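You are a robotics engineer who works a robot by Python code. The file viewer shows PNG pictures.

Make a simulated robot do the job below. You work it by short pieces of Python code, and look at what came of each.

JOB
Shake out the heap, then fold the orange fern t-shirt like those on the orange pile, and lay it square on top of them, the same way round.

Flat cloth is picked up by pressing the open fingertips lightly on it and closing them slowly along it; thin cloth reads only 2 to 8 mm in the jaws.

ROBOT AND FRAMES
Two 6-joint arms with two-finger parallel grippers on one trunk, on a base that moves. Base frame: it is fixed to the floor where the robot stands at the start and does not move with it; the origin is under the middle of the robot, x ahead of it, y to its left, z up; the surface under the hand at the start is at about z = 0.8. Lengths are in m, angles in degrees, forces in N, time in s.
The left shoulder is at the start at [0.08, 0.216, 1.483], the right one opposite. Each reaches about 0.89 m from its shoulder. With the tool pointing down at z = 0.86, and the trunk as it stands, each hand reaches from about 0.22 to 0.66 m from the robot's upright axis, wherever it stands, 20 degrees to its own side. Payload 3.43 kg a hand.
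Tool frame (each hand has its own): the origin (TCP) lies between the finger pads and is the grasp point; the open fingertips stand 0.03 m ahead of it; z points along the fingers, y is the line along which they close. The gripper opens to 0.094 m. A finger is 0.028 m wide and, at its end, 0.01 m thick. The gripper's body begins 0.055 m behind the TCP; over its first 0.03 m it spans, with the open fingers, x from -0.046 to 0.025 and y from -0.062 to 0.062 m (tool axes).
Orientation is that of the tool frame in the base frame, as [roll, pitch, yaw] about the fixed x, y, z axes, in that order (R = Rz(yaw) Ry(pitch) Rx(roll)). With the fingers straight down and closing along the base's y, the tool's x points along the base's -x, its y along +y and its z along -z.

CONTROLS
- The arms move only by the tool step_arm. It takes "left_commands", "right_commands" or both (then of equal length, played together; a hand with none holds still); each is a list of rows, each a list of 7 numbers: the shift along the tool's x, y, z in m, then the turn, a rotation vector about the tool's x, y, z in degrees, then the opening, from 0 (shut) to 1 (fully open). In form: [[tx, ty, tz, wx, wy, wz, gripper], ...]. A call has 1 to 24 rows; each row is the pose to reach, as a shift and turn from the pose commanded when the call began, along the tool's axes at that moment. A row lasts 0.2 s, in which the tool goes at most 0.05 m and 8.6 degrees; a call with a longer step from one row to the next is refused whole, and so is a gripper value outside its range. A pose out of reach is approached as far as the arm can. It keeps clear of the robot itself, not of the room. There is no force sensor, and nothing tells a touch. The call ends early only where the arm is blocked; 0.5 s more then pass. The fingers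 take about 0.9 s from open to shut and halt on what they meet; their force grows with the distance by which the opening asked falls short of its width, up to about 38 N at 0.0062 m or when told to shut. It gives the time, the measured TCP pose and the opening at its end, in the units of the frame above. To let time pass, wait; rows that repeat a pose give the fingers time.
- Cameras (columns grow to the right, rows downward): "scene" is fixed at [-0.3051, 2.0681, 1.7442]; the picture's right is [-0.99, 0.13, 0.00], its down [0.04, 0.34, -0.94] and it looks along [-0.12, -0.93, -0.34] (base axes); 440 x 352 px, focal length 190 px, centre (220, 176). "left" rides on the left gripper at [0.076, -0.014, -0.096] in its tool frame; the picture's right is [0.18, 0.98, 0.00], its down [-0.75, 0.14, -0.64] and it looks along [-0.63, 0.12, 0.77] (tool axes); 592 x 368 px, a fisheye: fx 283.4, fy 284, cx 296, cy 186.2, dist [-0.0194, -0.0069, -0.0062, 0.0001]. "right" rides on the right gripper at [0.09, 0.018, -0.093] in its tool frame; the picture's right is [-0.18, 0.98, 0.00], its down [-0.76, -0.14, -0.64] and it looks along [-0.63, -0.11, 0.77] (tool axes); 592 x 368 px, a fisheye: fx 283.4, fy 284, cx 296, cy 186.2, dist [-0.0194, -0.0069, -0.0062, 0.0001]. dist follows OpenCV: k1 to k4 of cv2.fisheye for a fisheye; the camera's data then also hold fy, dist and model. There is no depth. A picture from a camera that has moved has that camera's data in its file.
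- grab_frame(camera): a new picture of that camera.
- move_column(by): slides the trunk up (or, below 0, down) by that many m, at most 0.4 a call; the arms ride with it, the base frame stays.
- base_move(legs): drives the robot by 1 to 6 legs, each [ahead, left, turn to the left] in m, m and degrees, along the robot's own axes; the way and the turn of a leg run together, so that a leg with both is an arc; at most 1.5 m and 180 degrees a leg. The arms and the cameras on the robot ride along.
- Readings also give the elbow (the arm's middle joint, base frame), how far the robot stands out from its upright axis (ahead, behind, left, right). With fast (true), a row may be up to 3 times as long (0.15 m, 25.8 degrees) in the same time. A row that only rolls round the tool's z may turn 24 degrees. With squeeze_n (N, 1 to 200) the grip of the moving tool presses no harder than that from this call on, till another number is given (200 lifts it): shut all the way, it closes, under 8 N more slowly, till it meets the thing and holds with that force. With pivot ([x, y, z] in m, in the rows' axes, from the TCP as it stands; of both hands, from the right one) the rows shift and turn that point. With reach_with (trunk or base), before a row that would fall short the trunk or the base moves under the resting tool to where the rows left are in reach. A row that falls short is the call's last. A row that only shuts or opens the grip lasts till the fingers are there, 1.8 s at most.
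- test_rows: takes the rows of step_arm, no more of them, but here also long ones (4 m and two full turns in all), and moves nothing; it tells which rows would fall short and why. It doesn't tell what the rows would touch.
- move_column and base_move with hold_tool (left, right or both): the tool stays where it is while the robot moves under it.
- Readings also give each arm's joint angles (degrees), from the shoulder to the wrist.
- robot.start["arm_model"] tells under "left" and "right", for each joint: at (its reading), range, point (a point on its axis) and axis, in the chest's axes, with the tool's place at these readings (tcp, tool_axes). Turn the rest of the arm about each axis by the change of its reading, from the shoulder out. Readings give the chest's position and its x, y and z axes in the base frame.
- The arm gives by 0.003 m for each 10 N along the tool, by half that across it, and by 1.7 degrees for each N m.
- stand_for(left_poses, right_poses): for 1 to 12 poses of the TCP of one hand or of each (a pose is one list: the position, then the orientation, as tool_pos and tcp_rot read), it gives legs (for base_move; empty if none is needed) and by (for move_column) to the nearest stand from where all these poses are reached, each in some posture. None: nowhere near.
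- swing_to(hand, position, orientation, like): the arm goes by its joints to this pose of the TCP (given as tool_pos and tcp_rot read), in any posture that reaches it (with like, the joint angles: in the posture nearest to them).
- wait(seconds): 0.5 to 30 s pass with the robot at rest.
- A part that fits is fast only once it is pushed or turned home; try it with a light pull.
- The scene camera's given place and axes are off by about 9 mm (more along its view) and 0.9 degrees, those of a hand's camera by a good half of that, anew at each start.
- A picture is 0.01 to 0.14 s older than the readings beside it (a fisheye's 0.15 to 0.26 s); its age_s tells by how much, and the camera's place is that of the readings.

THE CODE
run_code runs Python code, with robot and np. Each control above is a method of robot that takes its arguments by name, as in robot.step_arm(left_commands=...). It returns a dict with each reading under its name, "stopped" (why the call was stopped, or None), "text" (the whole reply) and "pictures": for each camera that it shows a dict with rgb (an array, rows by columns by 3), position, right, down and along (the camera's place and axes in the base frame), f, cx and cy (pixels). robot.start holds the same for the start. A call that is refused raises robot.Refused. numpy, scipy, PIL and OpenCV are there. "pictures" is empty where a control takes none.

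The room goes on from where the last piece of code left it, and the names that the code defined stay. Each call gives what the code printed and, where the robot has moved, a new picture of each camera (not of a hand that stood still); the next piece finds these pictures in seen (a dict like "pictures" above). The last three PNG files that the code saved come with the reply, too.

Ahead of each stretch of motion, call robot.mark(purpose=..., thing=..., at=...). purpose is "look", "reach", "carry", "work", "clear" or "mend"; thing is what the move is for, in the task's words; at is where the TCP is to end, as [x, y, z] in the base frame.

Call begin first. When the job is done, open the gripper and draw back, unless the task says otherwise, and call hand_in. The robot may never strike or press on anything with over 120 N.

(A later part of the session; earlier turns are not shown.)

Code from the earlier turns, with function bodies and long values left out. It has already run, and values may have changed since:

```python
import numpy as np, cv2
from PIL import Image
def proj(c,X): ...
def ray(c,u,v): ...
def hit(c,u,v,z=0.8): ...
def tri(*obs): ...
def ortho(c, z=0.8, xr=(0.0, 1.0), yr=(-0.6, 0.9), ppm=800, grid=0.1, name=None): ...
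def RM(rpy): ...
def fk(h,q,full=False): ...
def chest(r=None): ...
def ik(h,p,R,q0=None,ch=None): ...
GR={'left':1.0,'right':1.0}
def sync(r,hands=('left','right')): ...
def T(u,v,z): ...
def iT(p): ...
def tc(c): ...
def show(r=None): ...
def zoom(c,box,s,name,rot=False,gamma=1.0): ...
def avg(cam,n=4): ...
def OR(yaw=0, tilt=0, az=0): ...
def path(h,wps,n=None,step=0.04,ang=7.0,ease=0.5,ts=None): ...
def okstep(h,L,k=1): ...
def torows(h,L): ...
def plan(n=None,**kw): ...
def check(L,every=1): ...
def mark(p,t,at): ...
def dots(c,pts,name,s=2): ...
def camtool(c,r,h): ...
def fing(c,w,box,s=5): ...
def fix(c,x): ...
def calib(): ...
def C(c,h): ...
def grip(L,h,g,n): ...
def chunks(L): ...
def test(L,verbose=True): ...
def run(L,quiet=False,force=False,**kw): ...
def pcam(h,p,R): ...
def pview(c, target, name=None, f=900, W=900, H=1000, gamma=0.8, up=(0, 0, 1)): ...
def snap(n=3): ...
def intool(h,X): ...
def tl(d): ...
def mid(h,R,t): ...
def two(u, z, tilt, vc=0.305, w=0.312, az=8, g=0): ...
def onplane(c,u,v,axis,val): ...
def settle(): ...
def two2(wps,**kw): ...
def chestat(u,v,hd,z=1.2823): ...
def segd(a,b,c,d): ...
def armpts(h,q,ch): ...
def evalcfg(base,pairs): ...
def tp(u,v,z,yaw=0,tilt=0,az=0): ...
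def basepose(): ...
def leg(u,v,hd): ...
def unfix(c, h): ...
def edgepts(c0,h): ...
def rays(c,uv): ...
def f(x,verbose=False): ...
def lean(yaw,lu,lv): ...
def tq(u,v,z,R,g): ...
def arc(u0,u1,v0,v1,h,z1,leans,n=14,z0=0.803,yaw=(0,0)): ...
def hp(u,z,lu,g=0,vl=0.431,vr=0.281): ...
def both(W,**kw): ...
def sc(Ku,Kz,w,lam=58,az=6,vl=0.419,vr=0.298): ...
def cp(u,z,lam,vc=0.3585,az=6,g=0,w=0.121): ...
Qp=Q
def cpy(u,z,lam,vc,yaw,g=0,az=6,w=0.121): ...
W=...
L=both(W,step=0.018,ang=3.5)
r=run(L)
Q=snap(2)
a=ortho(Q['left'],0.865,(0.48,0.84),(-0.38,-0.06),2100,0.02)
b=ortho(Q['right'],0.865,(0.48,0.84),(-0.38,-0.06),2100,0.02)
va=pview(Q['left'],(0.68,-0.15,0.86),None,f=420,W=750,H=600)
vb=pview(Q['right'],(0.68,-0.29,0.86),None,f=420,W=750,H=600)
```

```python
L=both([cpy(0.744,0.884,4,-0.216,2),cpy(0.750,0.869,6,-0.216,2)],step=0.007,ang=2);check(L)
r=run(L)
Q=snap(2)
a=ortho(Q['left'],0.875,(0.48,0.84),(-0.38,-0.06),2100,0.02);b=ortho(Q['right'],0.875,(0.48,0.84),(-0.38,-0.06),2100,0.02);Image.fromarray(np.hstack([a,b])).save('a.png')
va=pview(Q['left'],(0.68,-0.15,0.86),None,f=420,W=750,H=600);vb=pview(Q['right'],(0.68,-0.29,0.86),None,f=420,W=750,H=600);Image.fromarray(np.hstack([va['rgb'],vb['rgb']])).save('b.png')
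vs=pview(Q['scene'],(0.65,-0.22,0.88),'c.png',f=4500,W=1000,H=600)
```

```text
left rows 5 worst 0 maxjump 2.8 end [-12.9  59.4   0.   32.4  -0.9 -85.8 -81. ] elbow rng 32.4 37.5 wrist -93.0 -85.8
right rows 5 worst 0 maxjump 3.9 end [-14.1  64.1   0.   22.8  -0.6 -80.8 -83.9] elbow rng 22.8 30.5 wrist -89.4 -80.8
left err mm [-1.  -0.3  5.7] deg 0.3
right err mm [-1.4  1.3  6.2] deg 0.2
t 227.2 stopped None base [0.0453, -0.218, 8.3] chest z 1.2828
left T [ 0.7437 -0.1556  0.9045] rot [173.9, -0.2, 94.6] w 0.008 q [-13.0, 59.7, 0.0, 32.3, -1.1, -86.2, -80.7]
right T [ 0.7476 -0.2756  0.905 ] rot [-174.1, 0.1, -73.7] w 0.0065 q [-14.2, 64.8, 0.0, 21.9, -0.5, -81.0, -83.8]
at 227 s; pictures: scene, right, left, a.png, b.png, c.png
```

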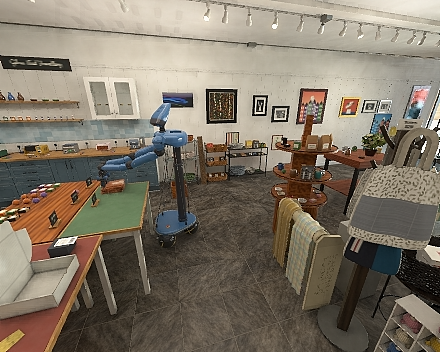

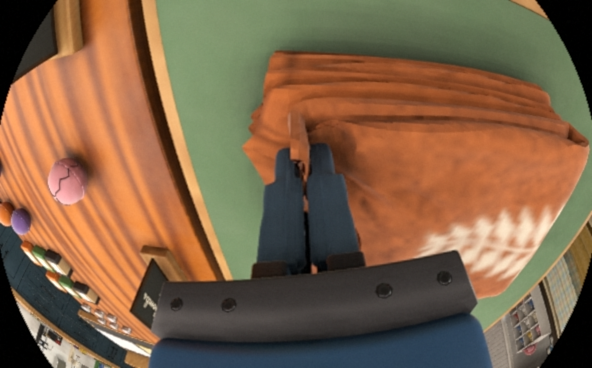

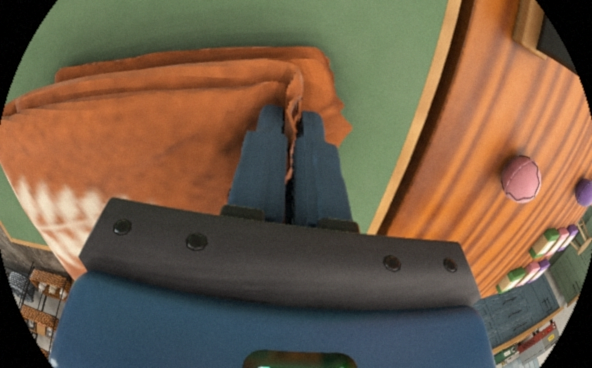

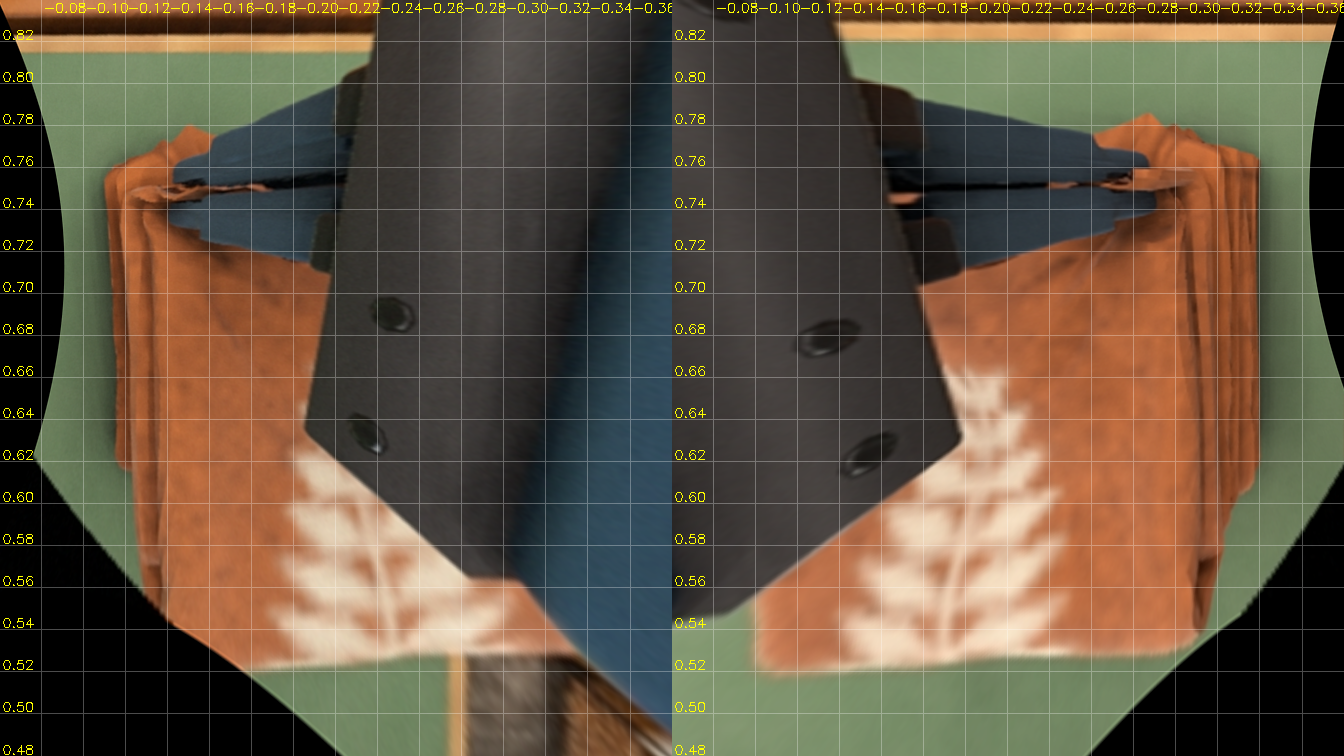

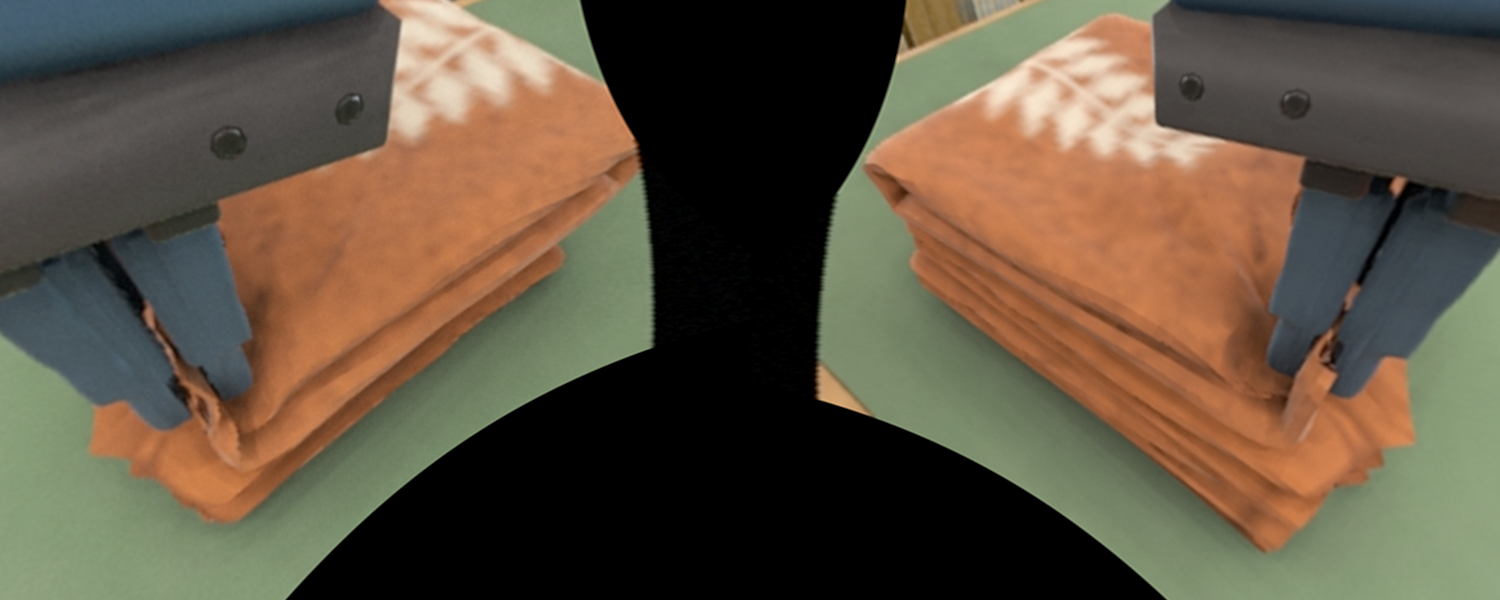

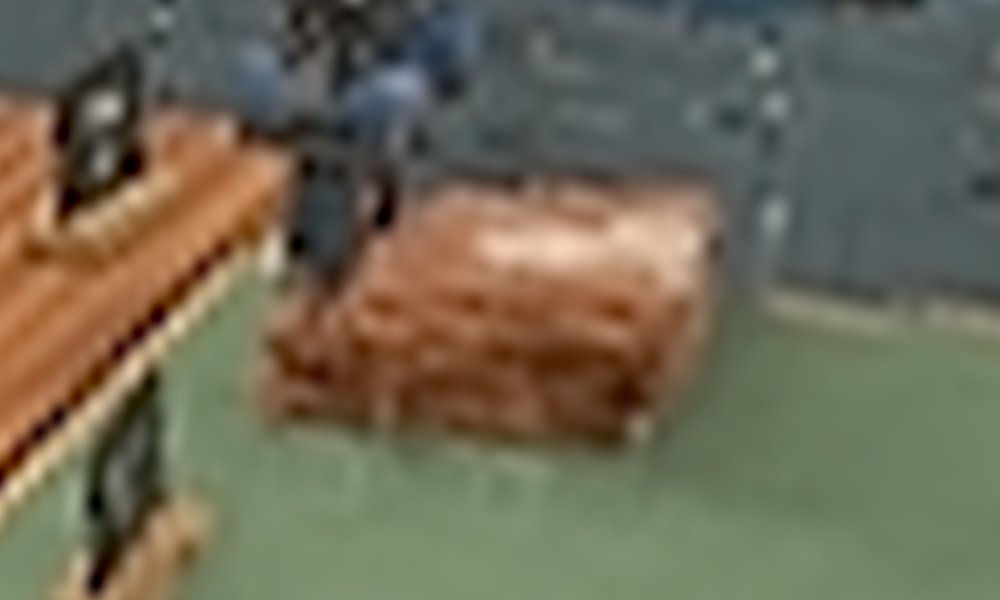

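```python
mark('clear','folded t-shirt on the pile',T(0.68,-0.12,1.02))
a=cpy(0.750,0.880,6,-0.216,2);b=cpy(0.753,0.881,7,-0.216,2,0.25)
L={'left':[a[0],b[0]],'right':[a[1],b[1]]}
for w in (cpy(0.765,0.884,10,-0.216,2,0.25),cpy(0.778,0.885,13,-0.216,2,0.25),cpy(0.79,0.887,16,-0.216,2,0.25),cpy(0.797,0.90,18,-0.216,2,0.25),cpy(0.79,0.93,19,-0.216,2,0.4,w=0.13),cpy(0.76,0.96,20,-0.218,1,0.6,w=0.16),cpy(0.73,0.982,21,-0.22,0,0.8,w=0.2),cpy(0.705,0.995,22,-0.22,0,1.0,w=0.24)):
    L['left'].append(w[0]);L['right'].append(w[1])
check(L);print([okstep(h,l) for h,l in L.items()])
r=run(L)
robot.wait(seconds=2)
Q=snap(3);Qz=Q
a=ortho(Q['left'],0.88,(0.48,0.84),(-0.38,-0.06),2100,0.02);b=ortho(Q['right'],0.88,(0.48,0.84),(-0.38,-0.06),2100,0.02);Image.fromarray(np.hstack([a,b])).save('a.png')
va=pview(Q['left'],(0.67,-0.2,0.86),None,f=620,W=750,H=600);vb=pview(Q['right'],(0.67,-0.24,0.86),None,f=620,W=750,H=600);Image.fromarray(np.hstack([va['rgb'],vb['rgb']])).save('b.png')
vs=pview(Q['scene'],(0.65,-0.22,0.88),'c.png',f=4500,W=1000,H=600)
```

```text
left rows 10 worst 0 maxjump 17.9 end [  -8.8   41.6    0.    88.1   -1.1 -107.9  -87.6] elbow rng 32.1 88.1 wrist -107.9 -76.9
right rows 10 worst 0 maxjump 20.4 end [  -9.7   41.9    0.    87.7   -1.4 -107.7  -87.1] elbow rng 22.1 87.7 wrist -107.7 -72.3
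[True, True]
left err mm [-0.7  0.1  1.6] deg 0.2
right err mm [-0.7  0.4  0.5] deg 0.2
t 230.4 stopped None base [0.0454, -0.218, 8.3] chest z 1.2826
left T [ 0.6931 -0.0987  1.0244] rot [157.9, 0.1, 92.5] w 0.0938 q [-8.9, 41.4, 0.0, 89.4, -1.1, -108.7, -87.5]
right T [ 0.6931 -0.3408  1.0233] rot [-157.9, 0.1, -75.4] w 0.0938 q [-9.7, 41.5, 0.0, 88.9, -1.3, -108.3, -87.1]
at 232 s; pictures: scene, right, left, a.png, b.png, c.png
```

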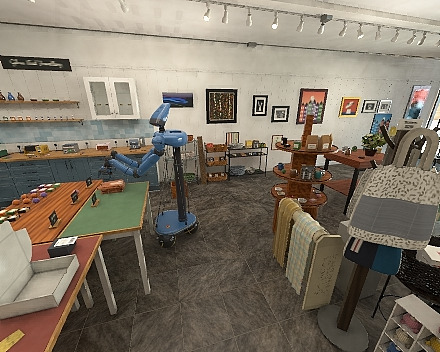

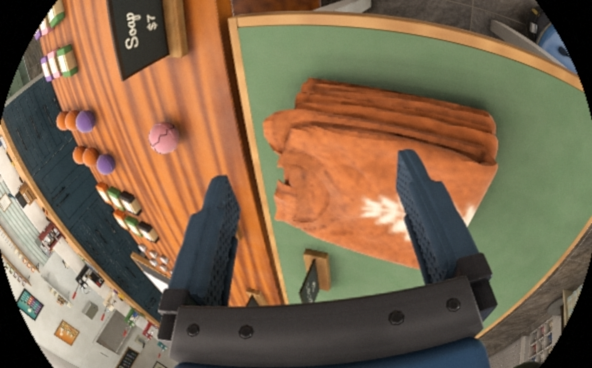

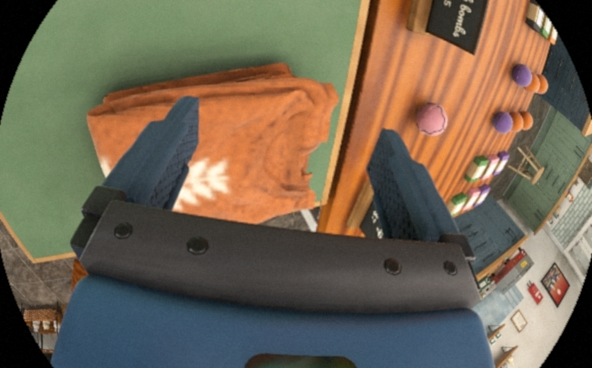

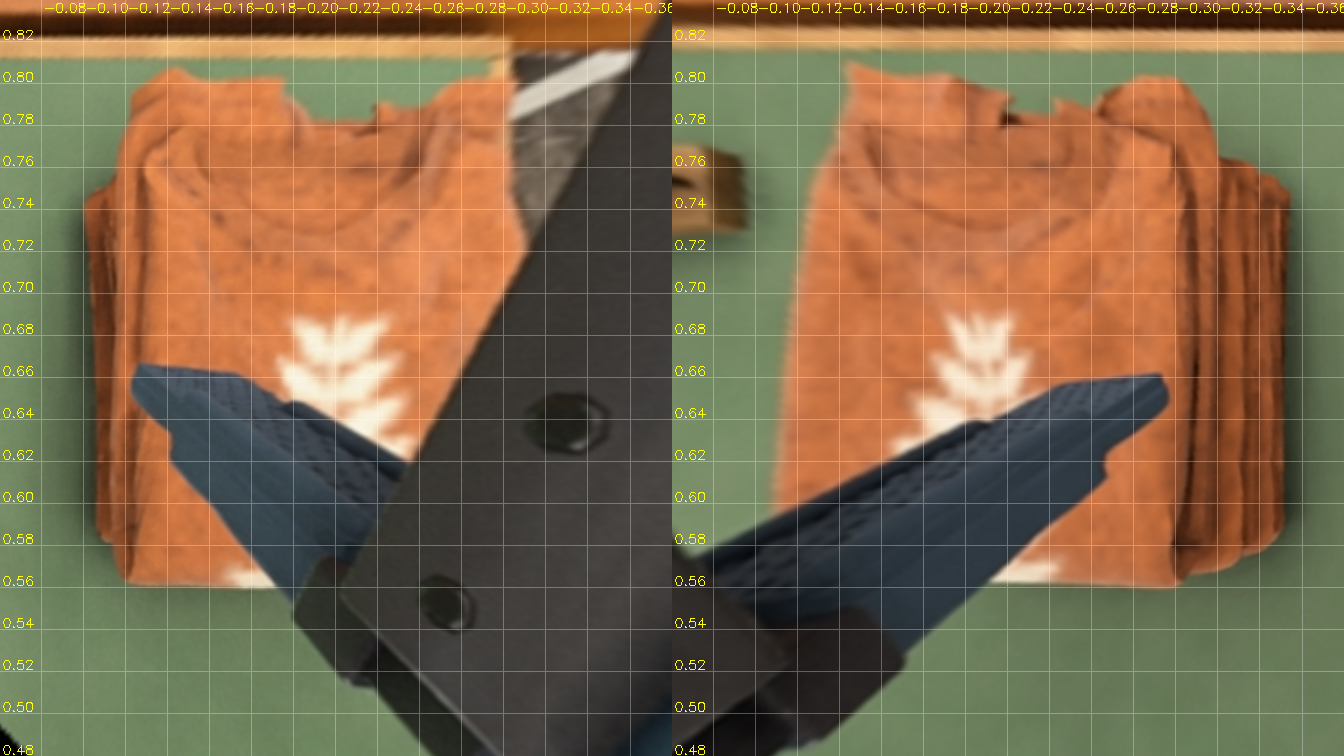

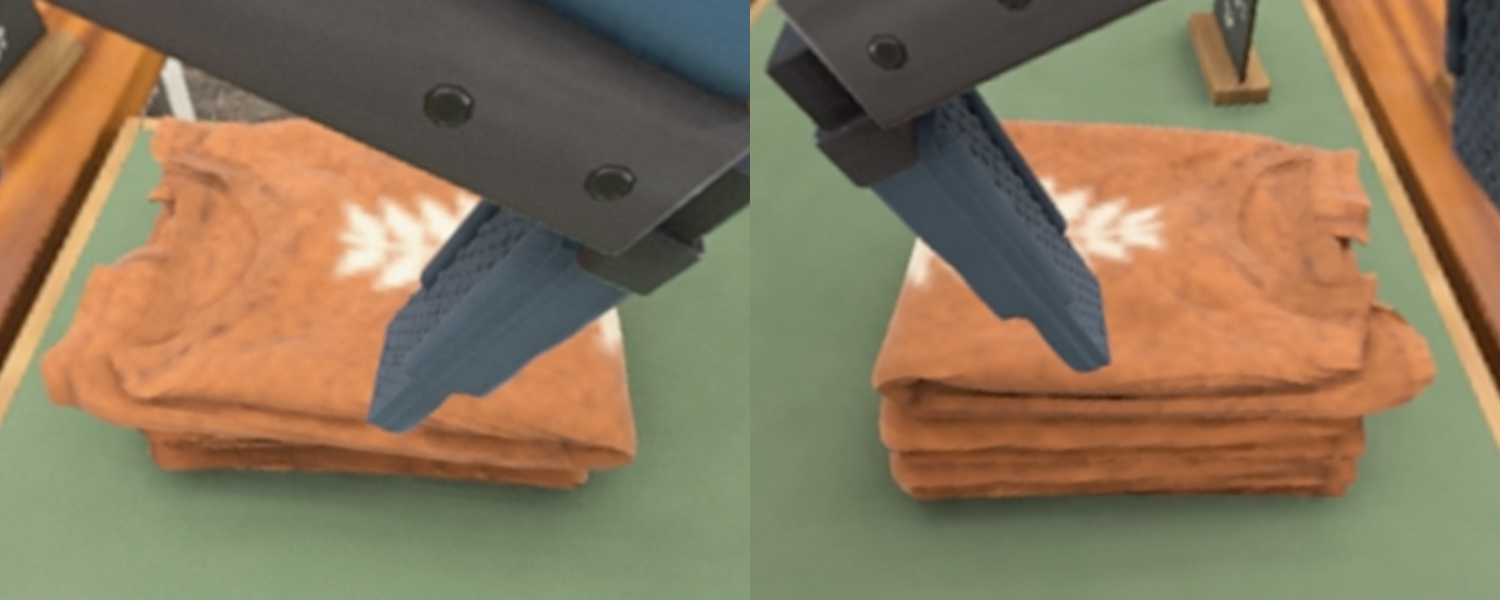

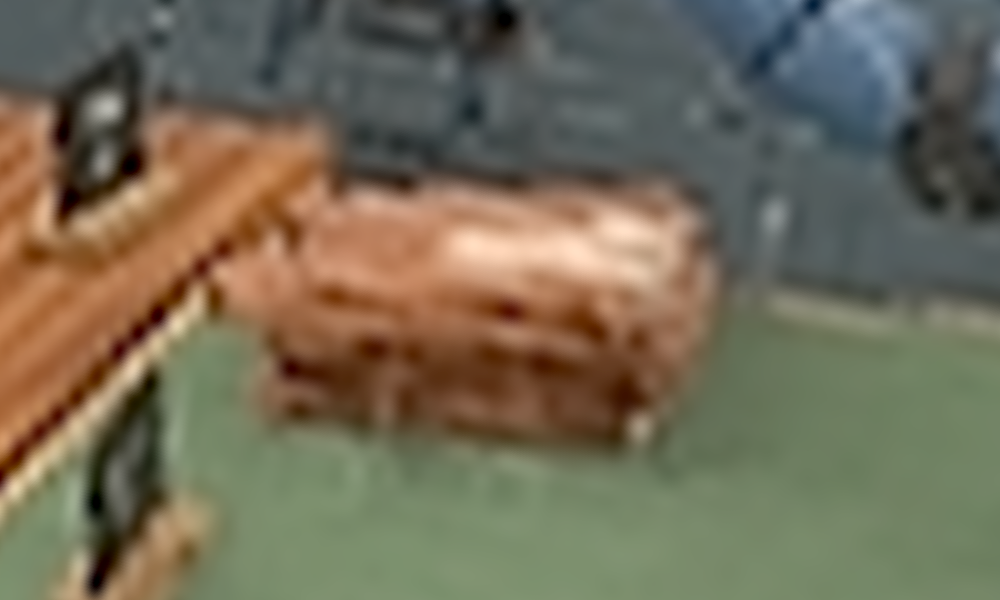

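```python
def opx(x,y,side,z=0.88,ppm=2100,u1=0.84,v1=-0.06,W=672):
    x=x-(W if side=='right' else 0);X=np.array([u1-y/ppm,v1-x/ppm,z]);c=Qz[side];return (c,*proj(c,X))
for nm,a,b in (('fern tip L',(292,318),(947,315)),('fern tip R',(390,316),(1013,314)),('collar low',(335,230),(1000,230)),('flap L in',(285,80),(950,76)),('flap R in',(378,103),(1056,100)),('hem R',(490,78),(1160,78)),('hem L',(175,70),(848,64)),('neck L',(182,128),(862,130)),('sh R',(500,145),(1170,145))):
    X,e=tri(opx(*a,'left'),opx(*b,'right'));print(nm,X.round(3),e[0])
# the pile alone, from the pictures before the shirt was laid
def ppx(x,y,side):
    x=x-(665 if side=='right' else 0);X=np.array([0.85-y/1900,-0.05-x/1900,0.85]);c=Qp[side];return (c,*proj(c,X))
for nm,a,b in (('pile neck L',(218,115),(880,102)),('pile neck R',(418,108),(1082,98)),('pile fern L',(308,283),(955,278)),('pile fern R',(383,280),(1033,270)),('pile collar low',(322,243),(983,238)),('pile sh R',(513,132),(1160,125))):
    X,e=tri(ppx(*a,'left'),ppx(*b,'right'));print(nm,X.round(3),e[0])
print(Qz['left']['position'],Qz['right']['position'])
a=ortho(Qz['left'],0.862,(0.5,0.84),(-0.36,-0.08),2400,0.02);b=ortho(Qz['right'],0.862,(0.5,0.84),(-0.36,-0.08),2400,0.02);Image.fromarray(np.hstack([a,b])).save('a.png')
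zoom(Qz['right'],(250,60,510,280),4,'b.png',gamma=0.8);zoom(Qz['left'],(75,45,350,240),4,'c.png',gamma=0.8);
```

```text
fern tip L [ 0.689 -0.196  0.884] 0.0008
fern tip R [ 0.688 -0.234  0.892] 0.0007
collar low [ 0.73  -0.218  0.882] 0.0
flap L in [ 0.802 -0.195  0.882] 0.0008
flap R in [ 0.793 -0.242  0.878] 0.0006
hem R [ 0.803 -0.293  0.881] 0.0
hem L [ 0.808 -0.144  0.879] 0.0012
neck L [ 0.78  -0.148  0.878] 0.0005
sh R [ 0.771 -0.297  0.881] 0.0
pile neck L [ 0.792 -0.165  0.85 ] 0.0019
pile neck R [ 0.795 -0.27   0.851] 0.0015
pile fern L [ 0.694 -0.209  0.858] 0.001
pile fern R [ 0.698 -0.248  0.857] 0.0018
pile collar low [ 0.721 -0.219  0.852] 0.0009
pile sh R [ 0.77  -0.314  0.858] 0.0011
[ 0.65448947 -0.0218863   1.10919099] [ 0.66494959 -0.44465476  1.10555904]
at 232 s; pictures: a.png, b.png, c.png
```

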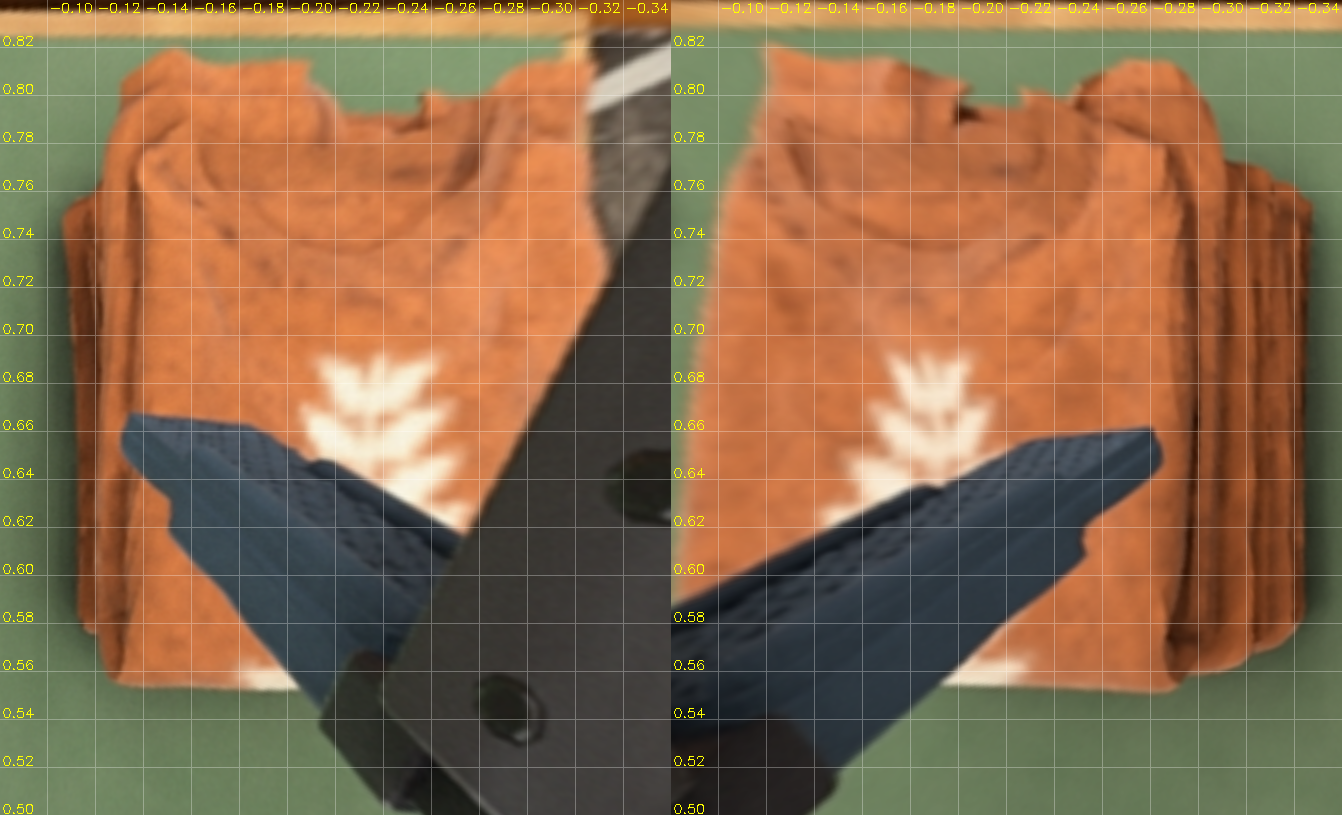

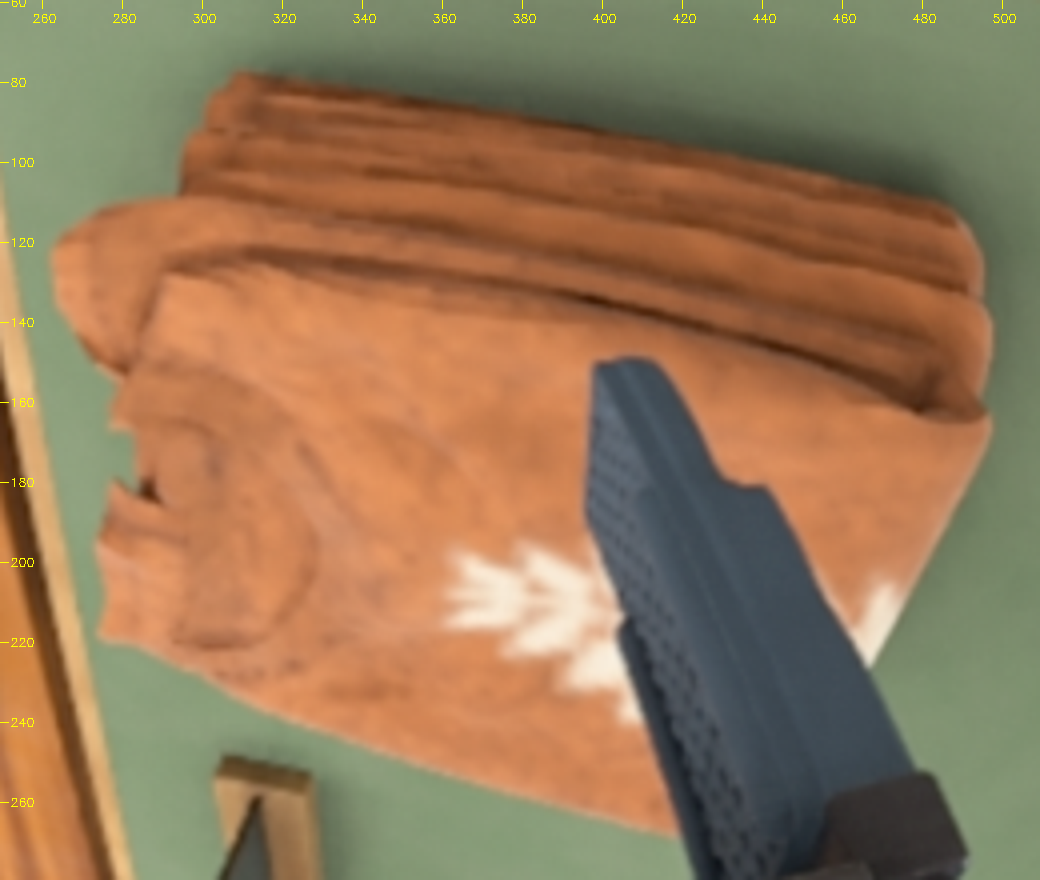

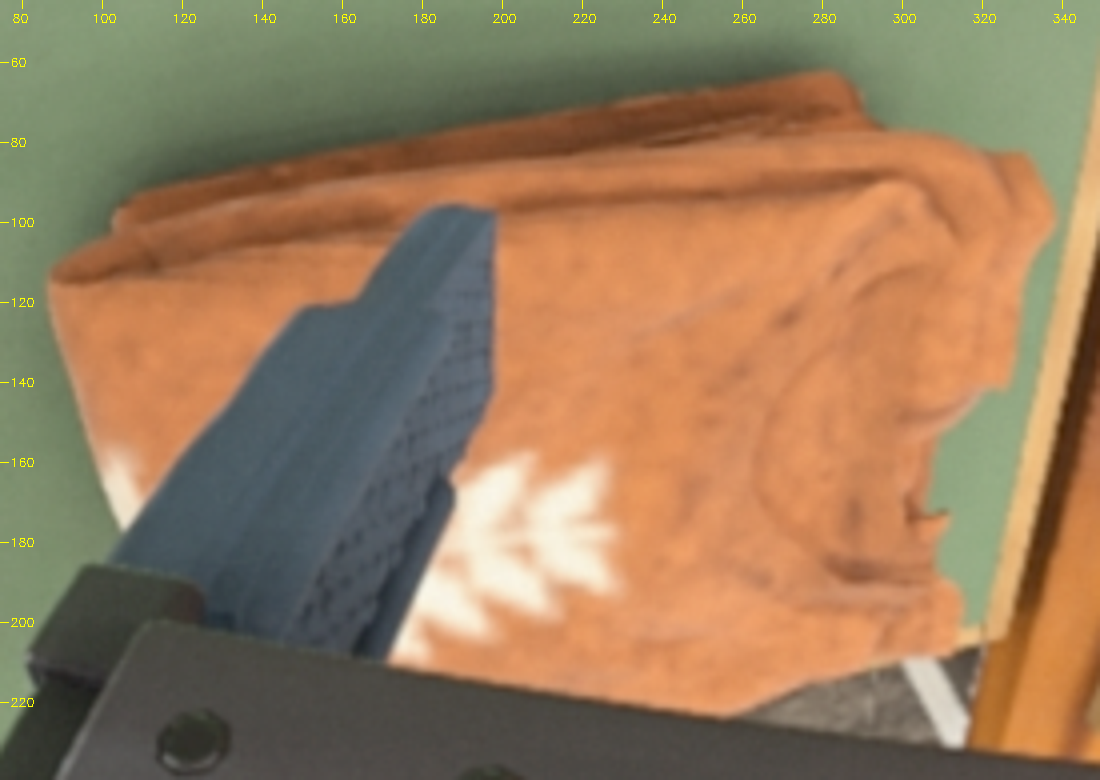

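```python
mark('mend','folded t-shirt: square it on the pile',T(0.57,-0.154,0.90))
L=both([cpy(0.60,0.935,18,-0.214,0,0.45,w=0.13),cpy(0.570,0.90,11,-0.214,0,0.4)],step=0.03);check(L)
r=run(L)
Q=snap(3);Qy=Q
a=ortho(Q['left'],0.877,(0.48,0.84),(-0.36,-0.08),2400,0.02);b=ortho(Q['right'],0.877,(0.48,0.84),(-0.36,-0.08),2400,0.02);Image.fromarray(np.hstack([a,b])).save('a.png')
va=pview(Q['left'],(0.58,-0.15,0.87),None,f=700,W=750,H=600);vb=pview(Q['right'],(0.58,-0.28,0.87),None,f=700,W=750,H=600);Image.fromarray(np.hstack([va['rgb'],vb['rgb']])).save('b.png')
```

```text
left rows 7 worst 0.0067 maxjump 3.9 end [ -17.9   23.8    0.   102.9   -2.5 -115.   -79.3] elbow rng 92.0 105.0 wrist -115.0 -110.1
right rows 7 worst 0.0045 maxjump 3.4 end [ -20.2   24.8    0.   101.4   -3.  -115.   -77.4] elbow rng 91.4 103.6 wrist -115.0 -109.8
left hand would fall short: row 6, 7 (row 6: joint 5 at its end (1 is at the shoulder); short by 0.009 m and 2.0 degrees; the last pose is in reach with the trunk moved by 0.05 m; with reach_with the robot looks for a place from which the rows are in reach)
right hand would fall short: row 7 (row 7: joint 5 at its end (1 is at the shoulder); short by 0.008 m and 2.0 degrees; the last pose is in reach with the trunk moved by 0.05 m; with reach_with the robot looks for a place from which the rows are in reach)
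Traceback (most recent call last):
  File "code90", line 4, in <module>
    r=run(L)
  File "code18", line 12, in run
    if not force and not test(L,False): raise RuntimeError('not in reach')
                                        ^^^^^^^^^^^^^^^^^^^^^^^^^^^^^^^^^^
RuntimeError: not in reach
at 232 s; pictures: scene
```

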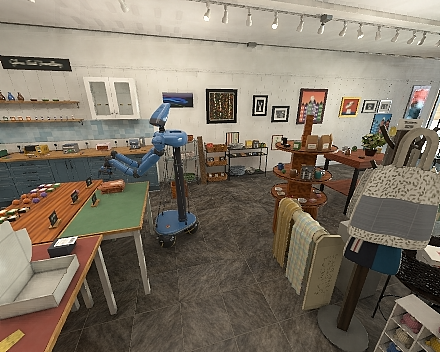

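```python
Qn=snap(1)
print(Qn.keys())
from PIL import Image
for k in ('left','right'):
    Image.fromarray(np.asarray(Qn[k]['rgb']).astype(np.uint8)).resize((1184,736),Image.LANCZOS).save(f'now_{k}.png')
Image.fromarray(np.asarray(Qn['scene']['rgb']).astype(np.uint8)).resize((1320,1056),Image.LANCZOS).save('now_scene.png')
```

```text
dict_keys(['left', 'right', 'scene'])
at 232 s; pictures: now_left.png, now_right.png, now_scene.png
```

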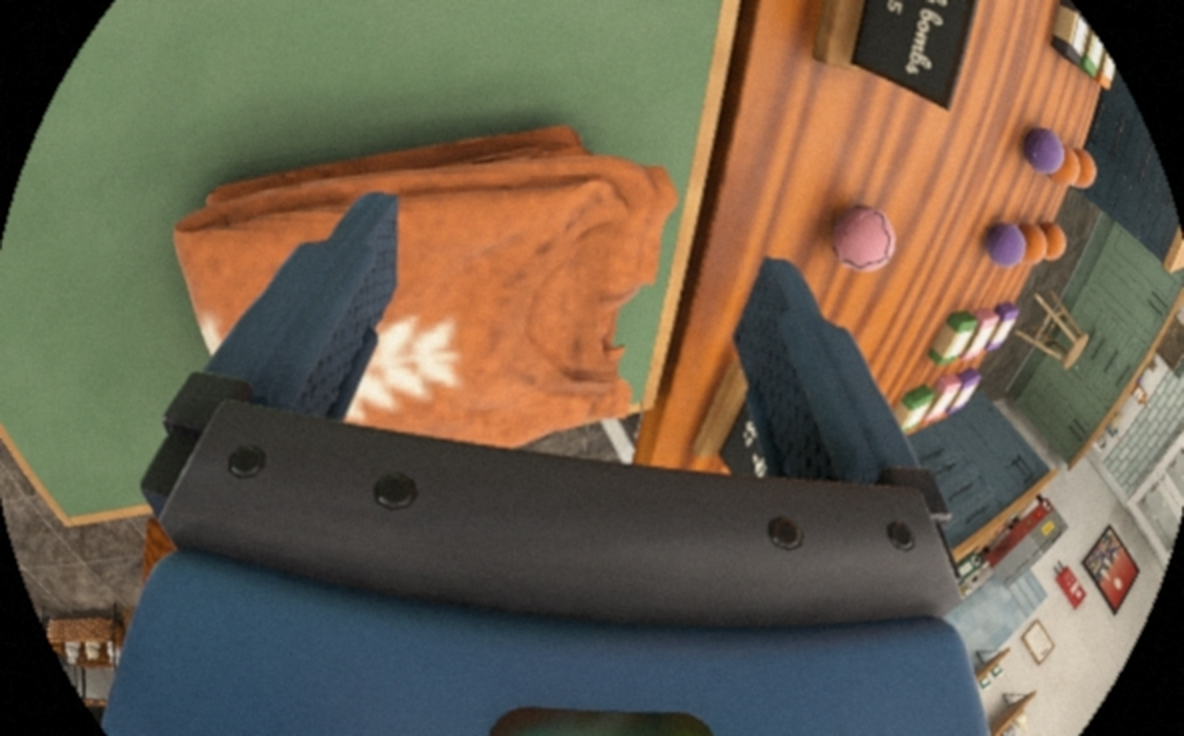

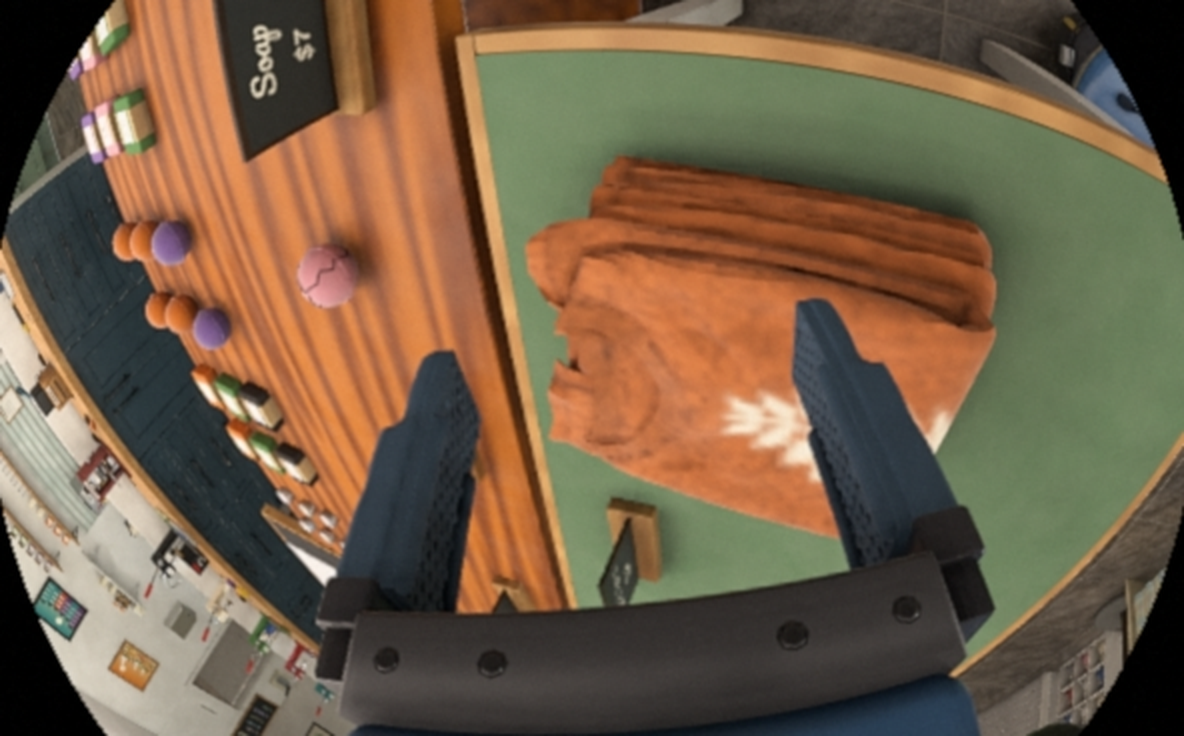

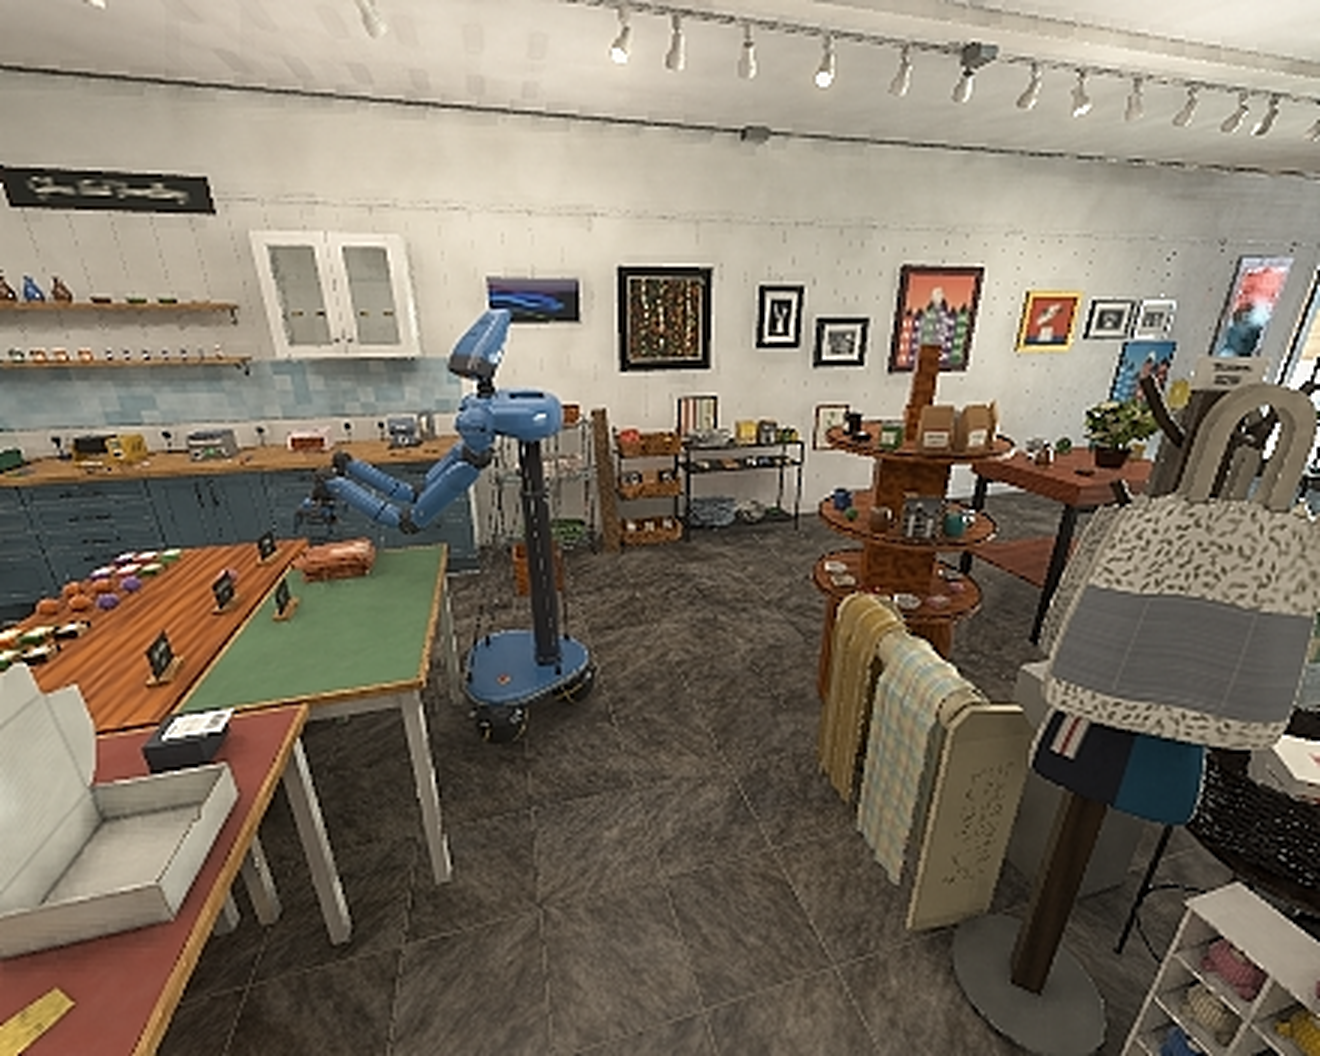

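```python
ims=[]
for Q,z in ((Qp,0.855),(Qn,0.878)):
    row=[]
    for k in ('left','right'):
        row.append(ortho(Q[k],z,(0.50,0.86),(-0.38,-0.06),1700,0.05))
    ims.append(np.hstack(row))
Image.fromarray(np.vstack(ims)).save('cmp.png')
pview(Qn['right'],(0.68,-0.30,0.85),'pr.png',f=800,W=1200,H=800)
pview(Qn['left'],(0.68,-0.14,0.85),'pl.png',f=800,W=1200,H=800)
print(Qn['left']['position'],Qn['right']['position'])
```

```text
[ 0.65448947 -0.0218863   1.10919099] [ 0.66494959 -0.44465476  1.10555904]
at 232 s; pictures: cmp.png, pr.png, pl.png
```

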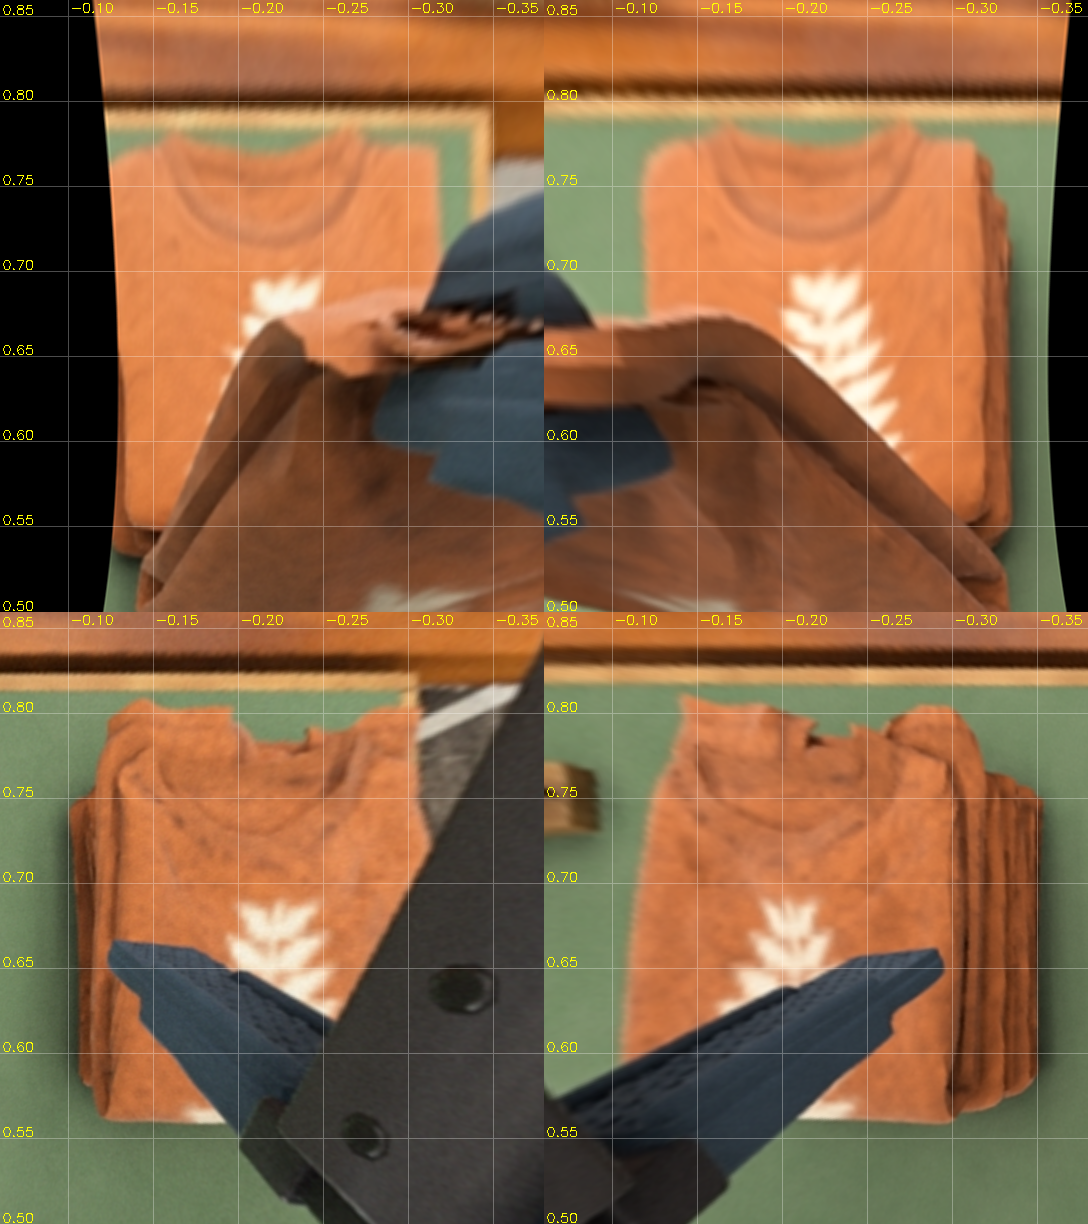

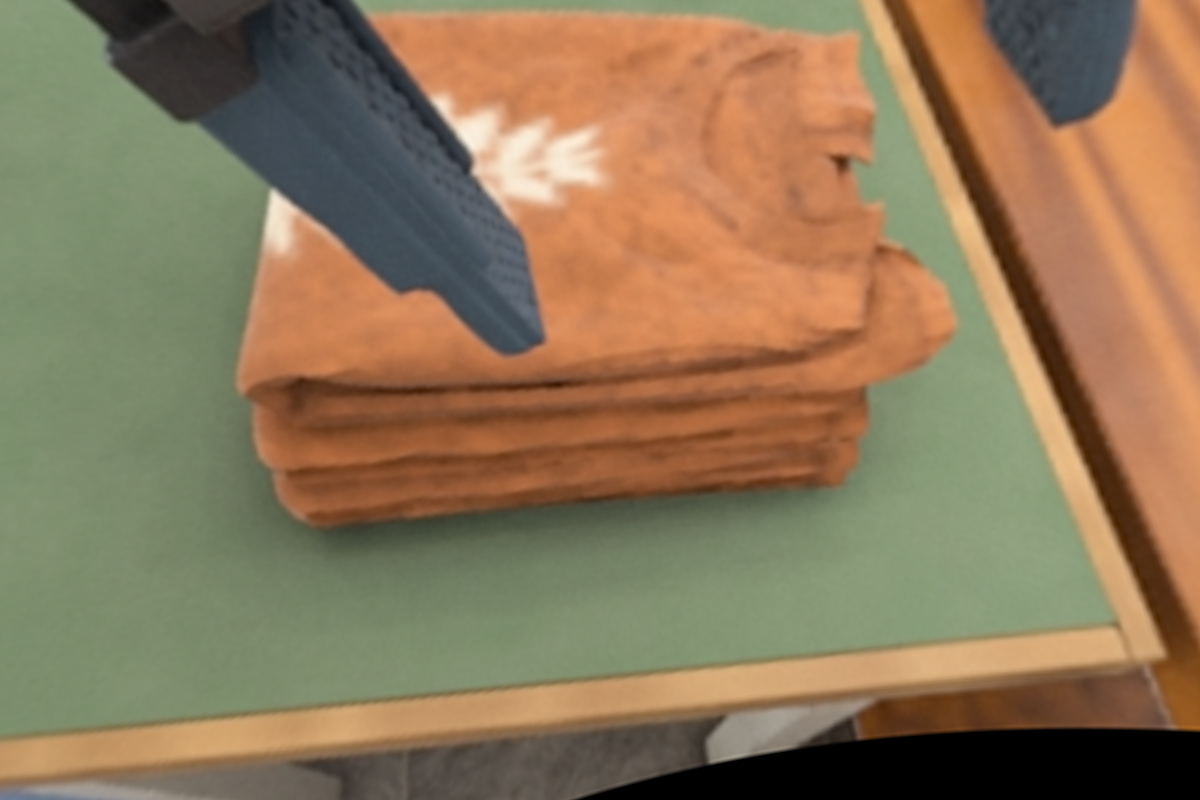

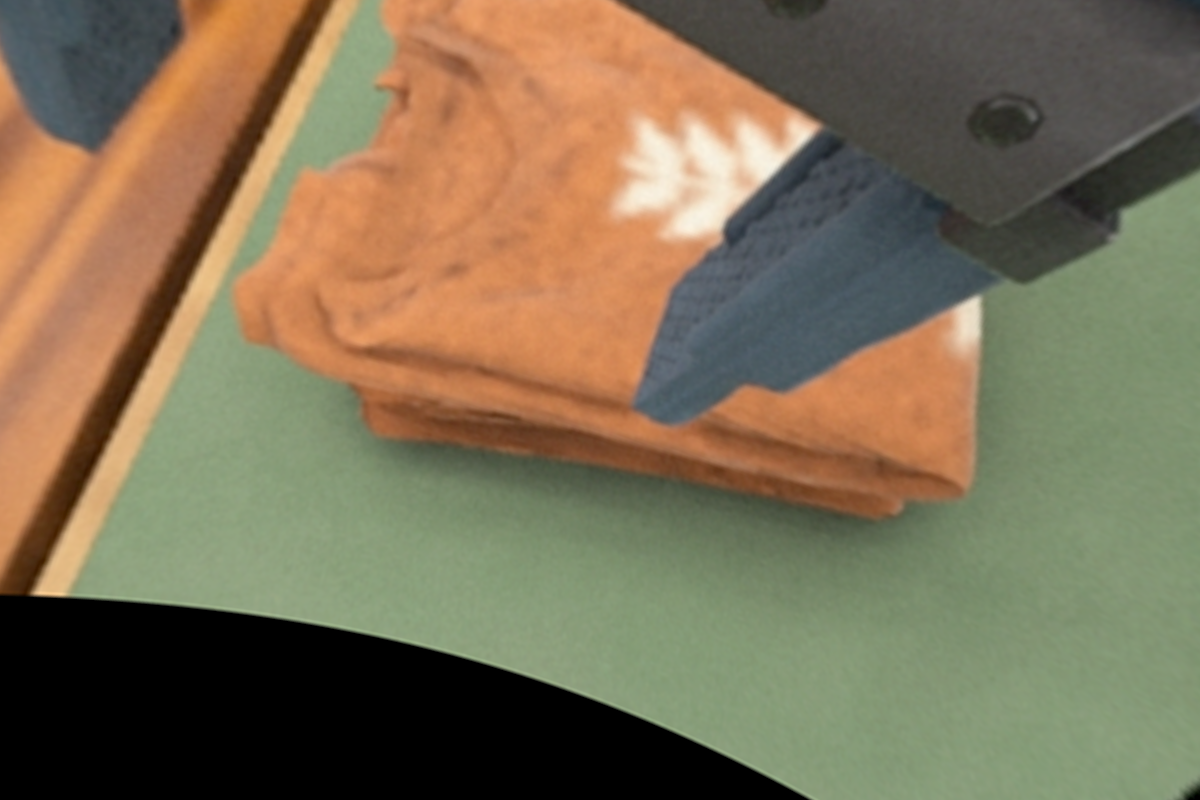

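```python
show()
print(GR)
for lam in (11,13,15,17):
    W=[cpy(0.60,0.945,max(lam,17),-0.214,0,0.5),cpy(0.570,0.90,lam,-0.214,0,0.383),cpy(0.570,0.872,lam,-0.214,0,0.383),cpy(0.550,0.874,lam,-0.225,0,0.383)]
    L=both(W)
    print(lam,len(L['left']),test(L,False))
```

```text
t 230.4 stopped None base [0.0454, -0.218, 8.3] chest z 1.2826
left T [ 0.6931 -0.0987  1.0244] rot [157.9, 0.1, 92.5] w 0.0938 q [-8.9, 41.4, 0.0, 89.4, -1.1, -108.7, -87.5]
right T [ 0.6931 -0.3408  1.0233] rot [-157.9, 0.1, -75.4] w 0.0938 q [-9.7, 41.5, 0.0, 88.9, -1.3, -108.3, -87.1]
{'left': 1.0, 'right': 1.0}
left hand would fall short: row 3, 4, 5 (row 3: joint 5 at its end (1 is at the shoulder); short by 0.01 m and 1.0 degrees; another posture of the arm reaches the last pose; with reach_with the robot looks for a place from which the rows are in reach)
right hand would fall short: row 4, 5 (row 4: joint 5 at its end (1 is at the shoulder); short by 0.012 m and 1.0 degrees; another posture of the arm reaches the last pose; with reach_with the robot looks for a place from which the rows are in reach)
11 7 False
left hand would fall short: row 4 (row 4: joint 5 at its end (1 is at the shoulder); short by 0.036 m and 2.0 degrees; another posture of the arm reaches the last pose; with reach_with the robot looks for a place from which the rows are in reach)
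13 7 False
left hand would fall short: row 4 (row 4: joint 5 at its end (1 is at the shoulder); short by 0.036 m and 2.0 degrees; another posture of the arm reaches the last pose; with reach_with the robot looks for a place from which the rows are in reach)
15 7 False
left hand would fall short: row 4 (row 4: joint 5 at its end (1 is at the shoulder); short by 0.037 m and 2.0 degrees; another posture of the arm reaches the last pose; with reach_with the robot looks for a place from which the rows are in reach)
17 7 False
at 232 s; pictures: scene
```

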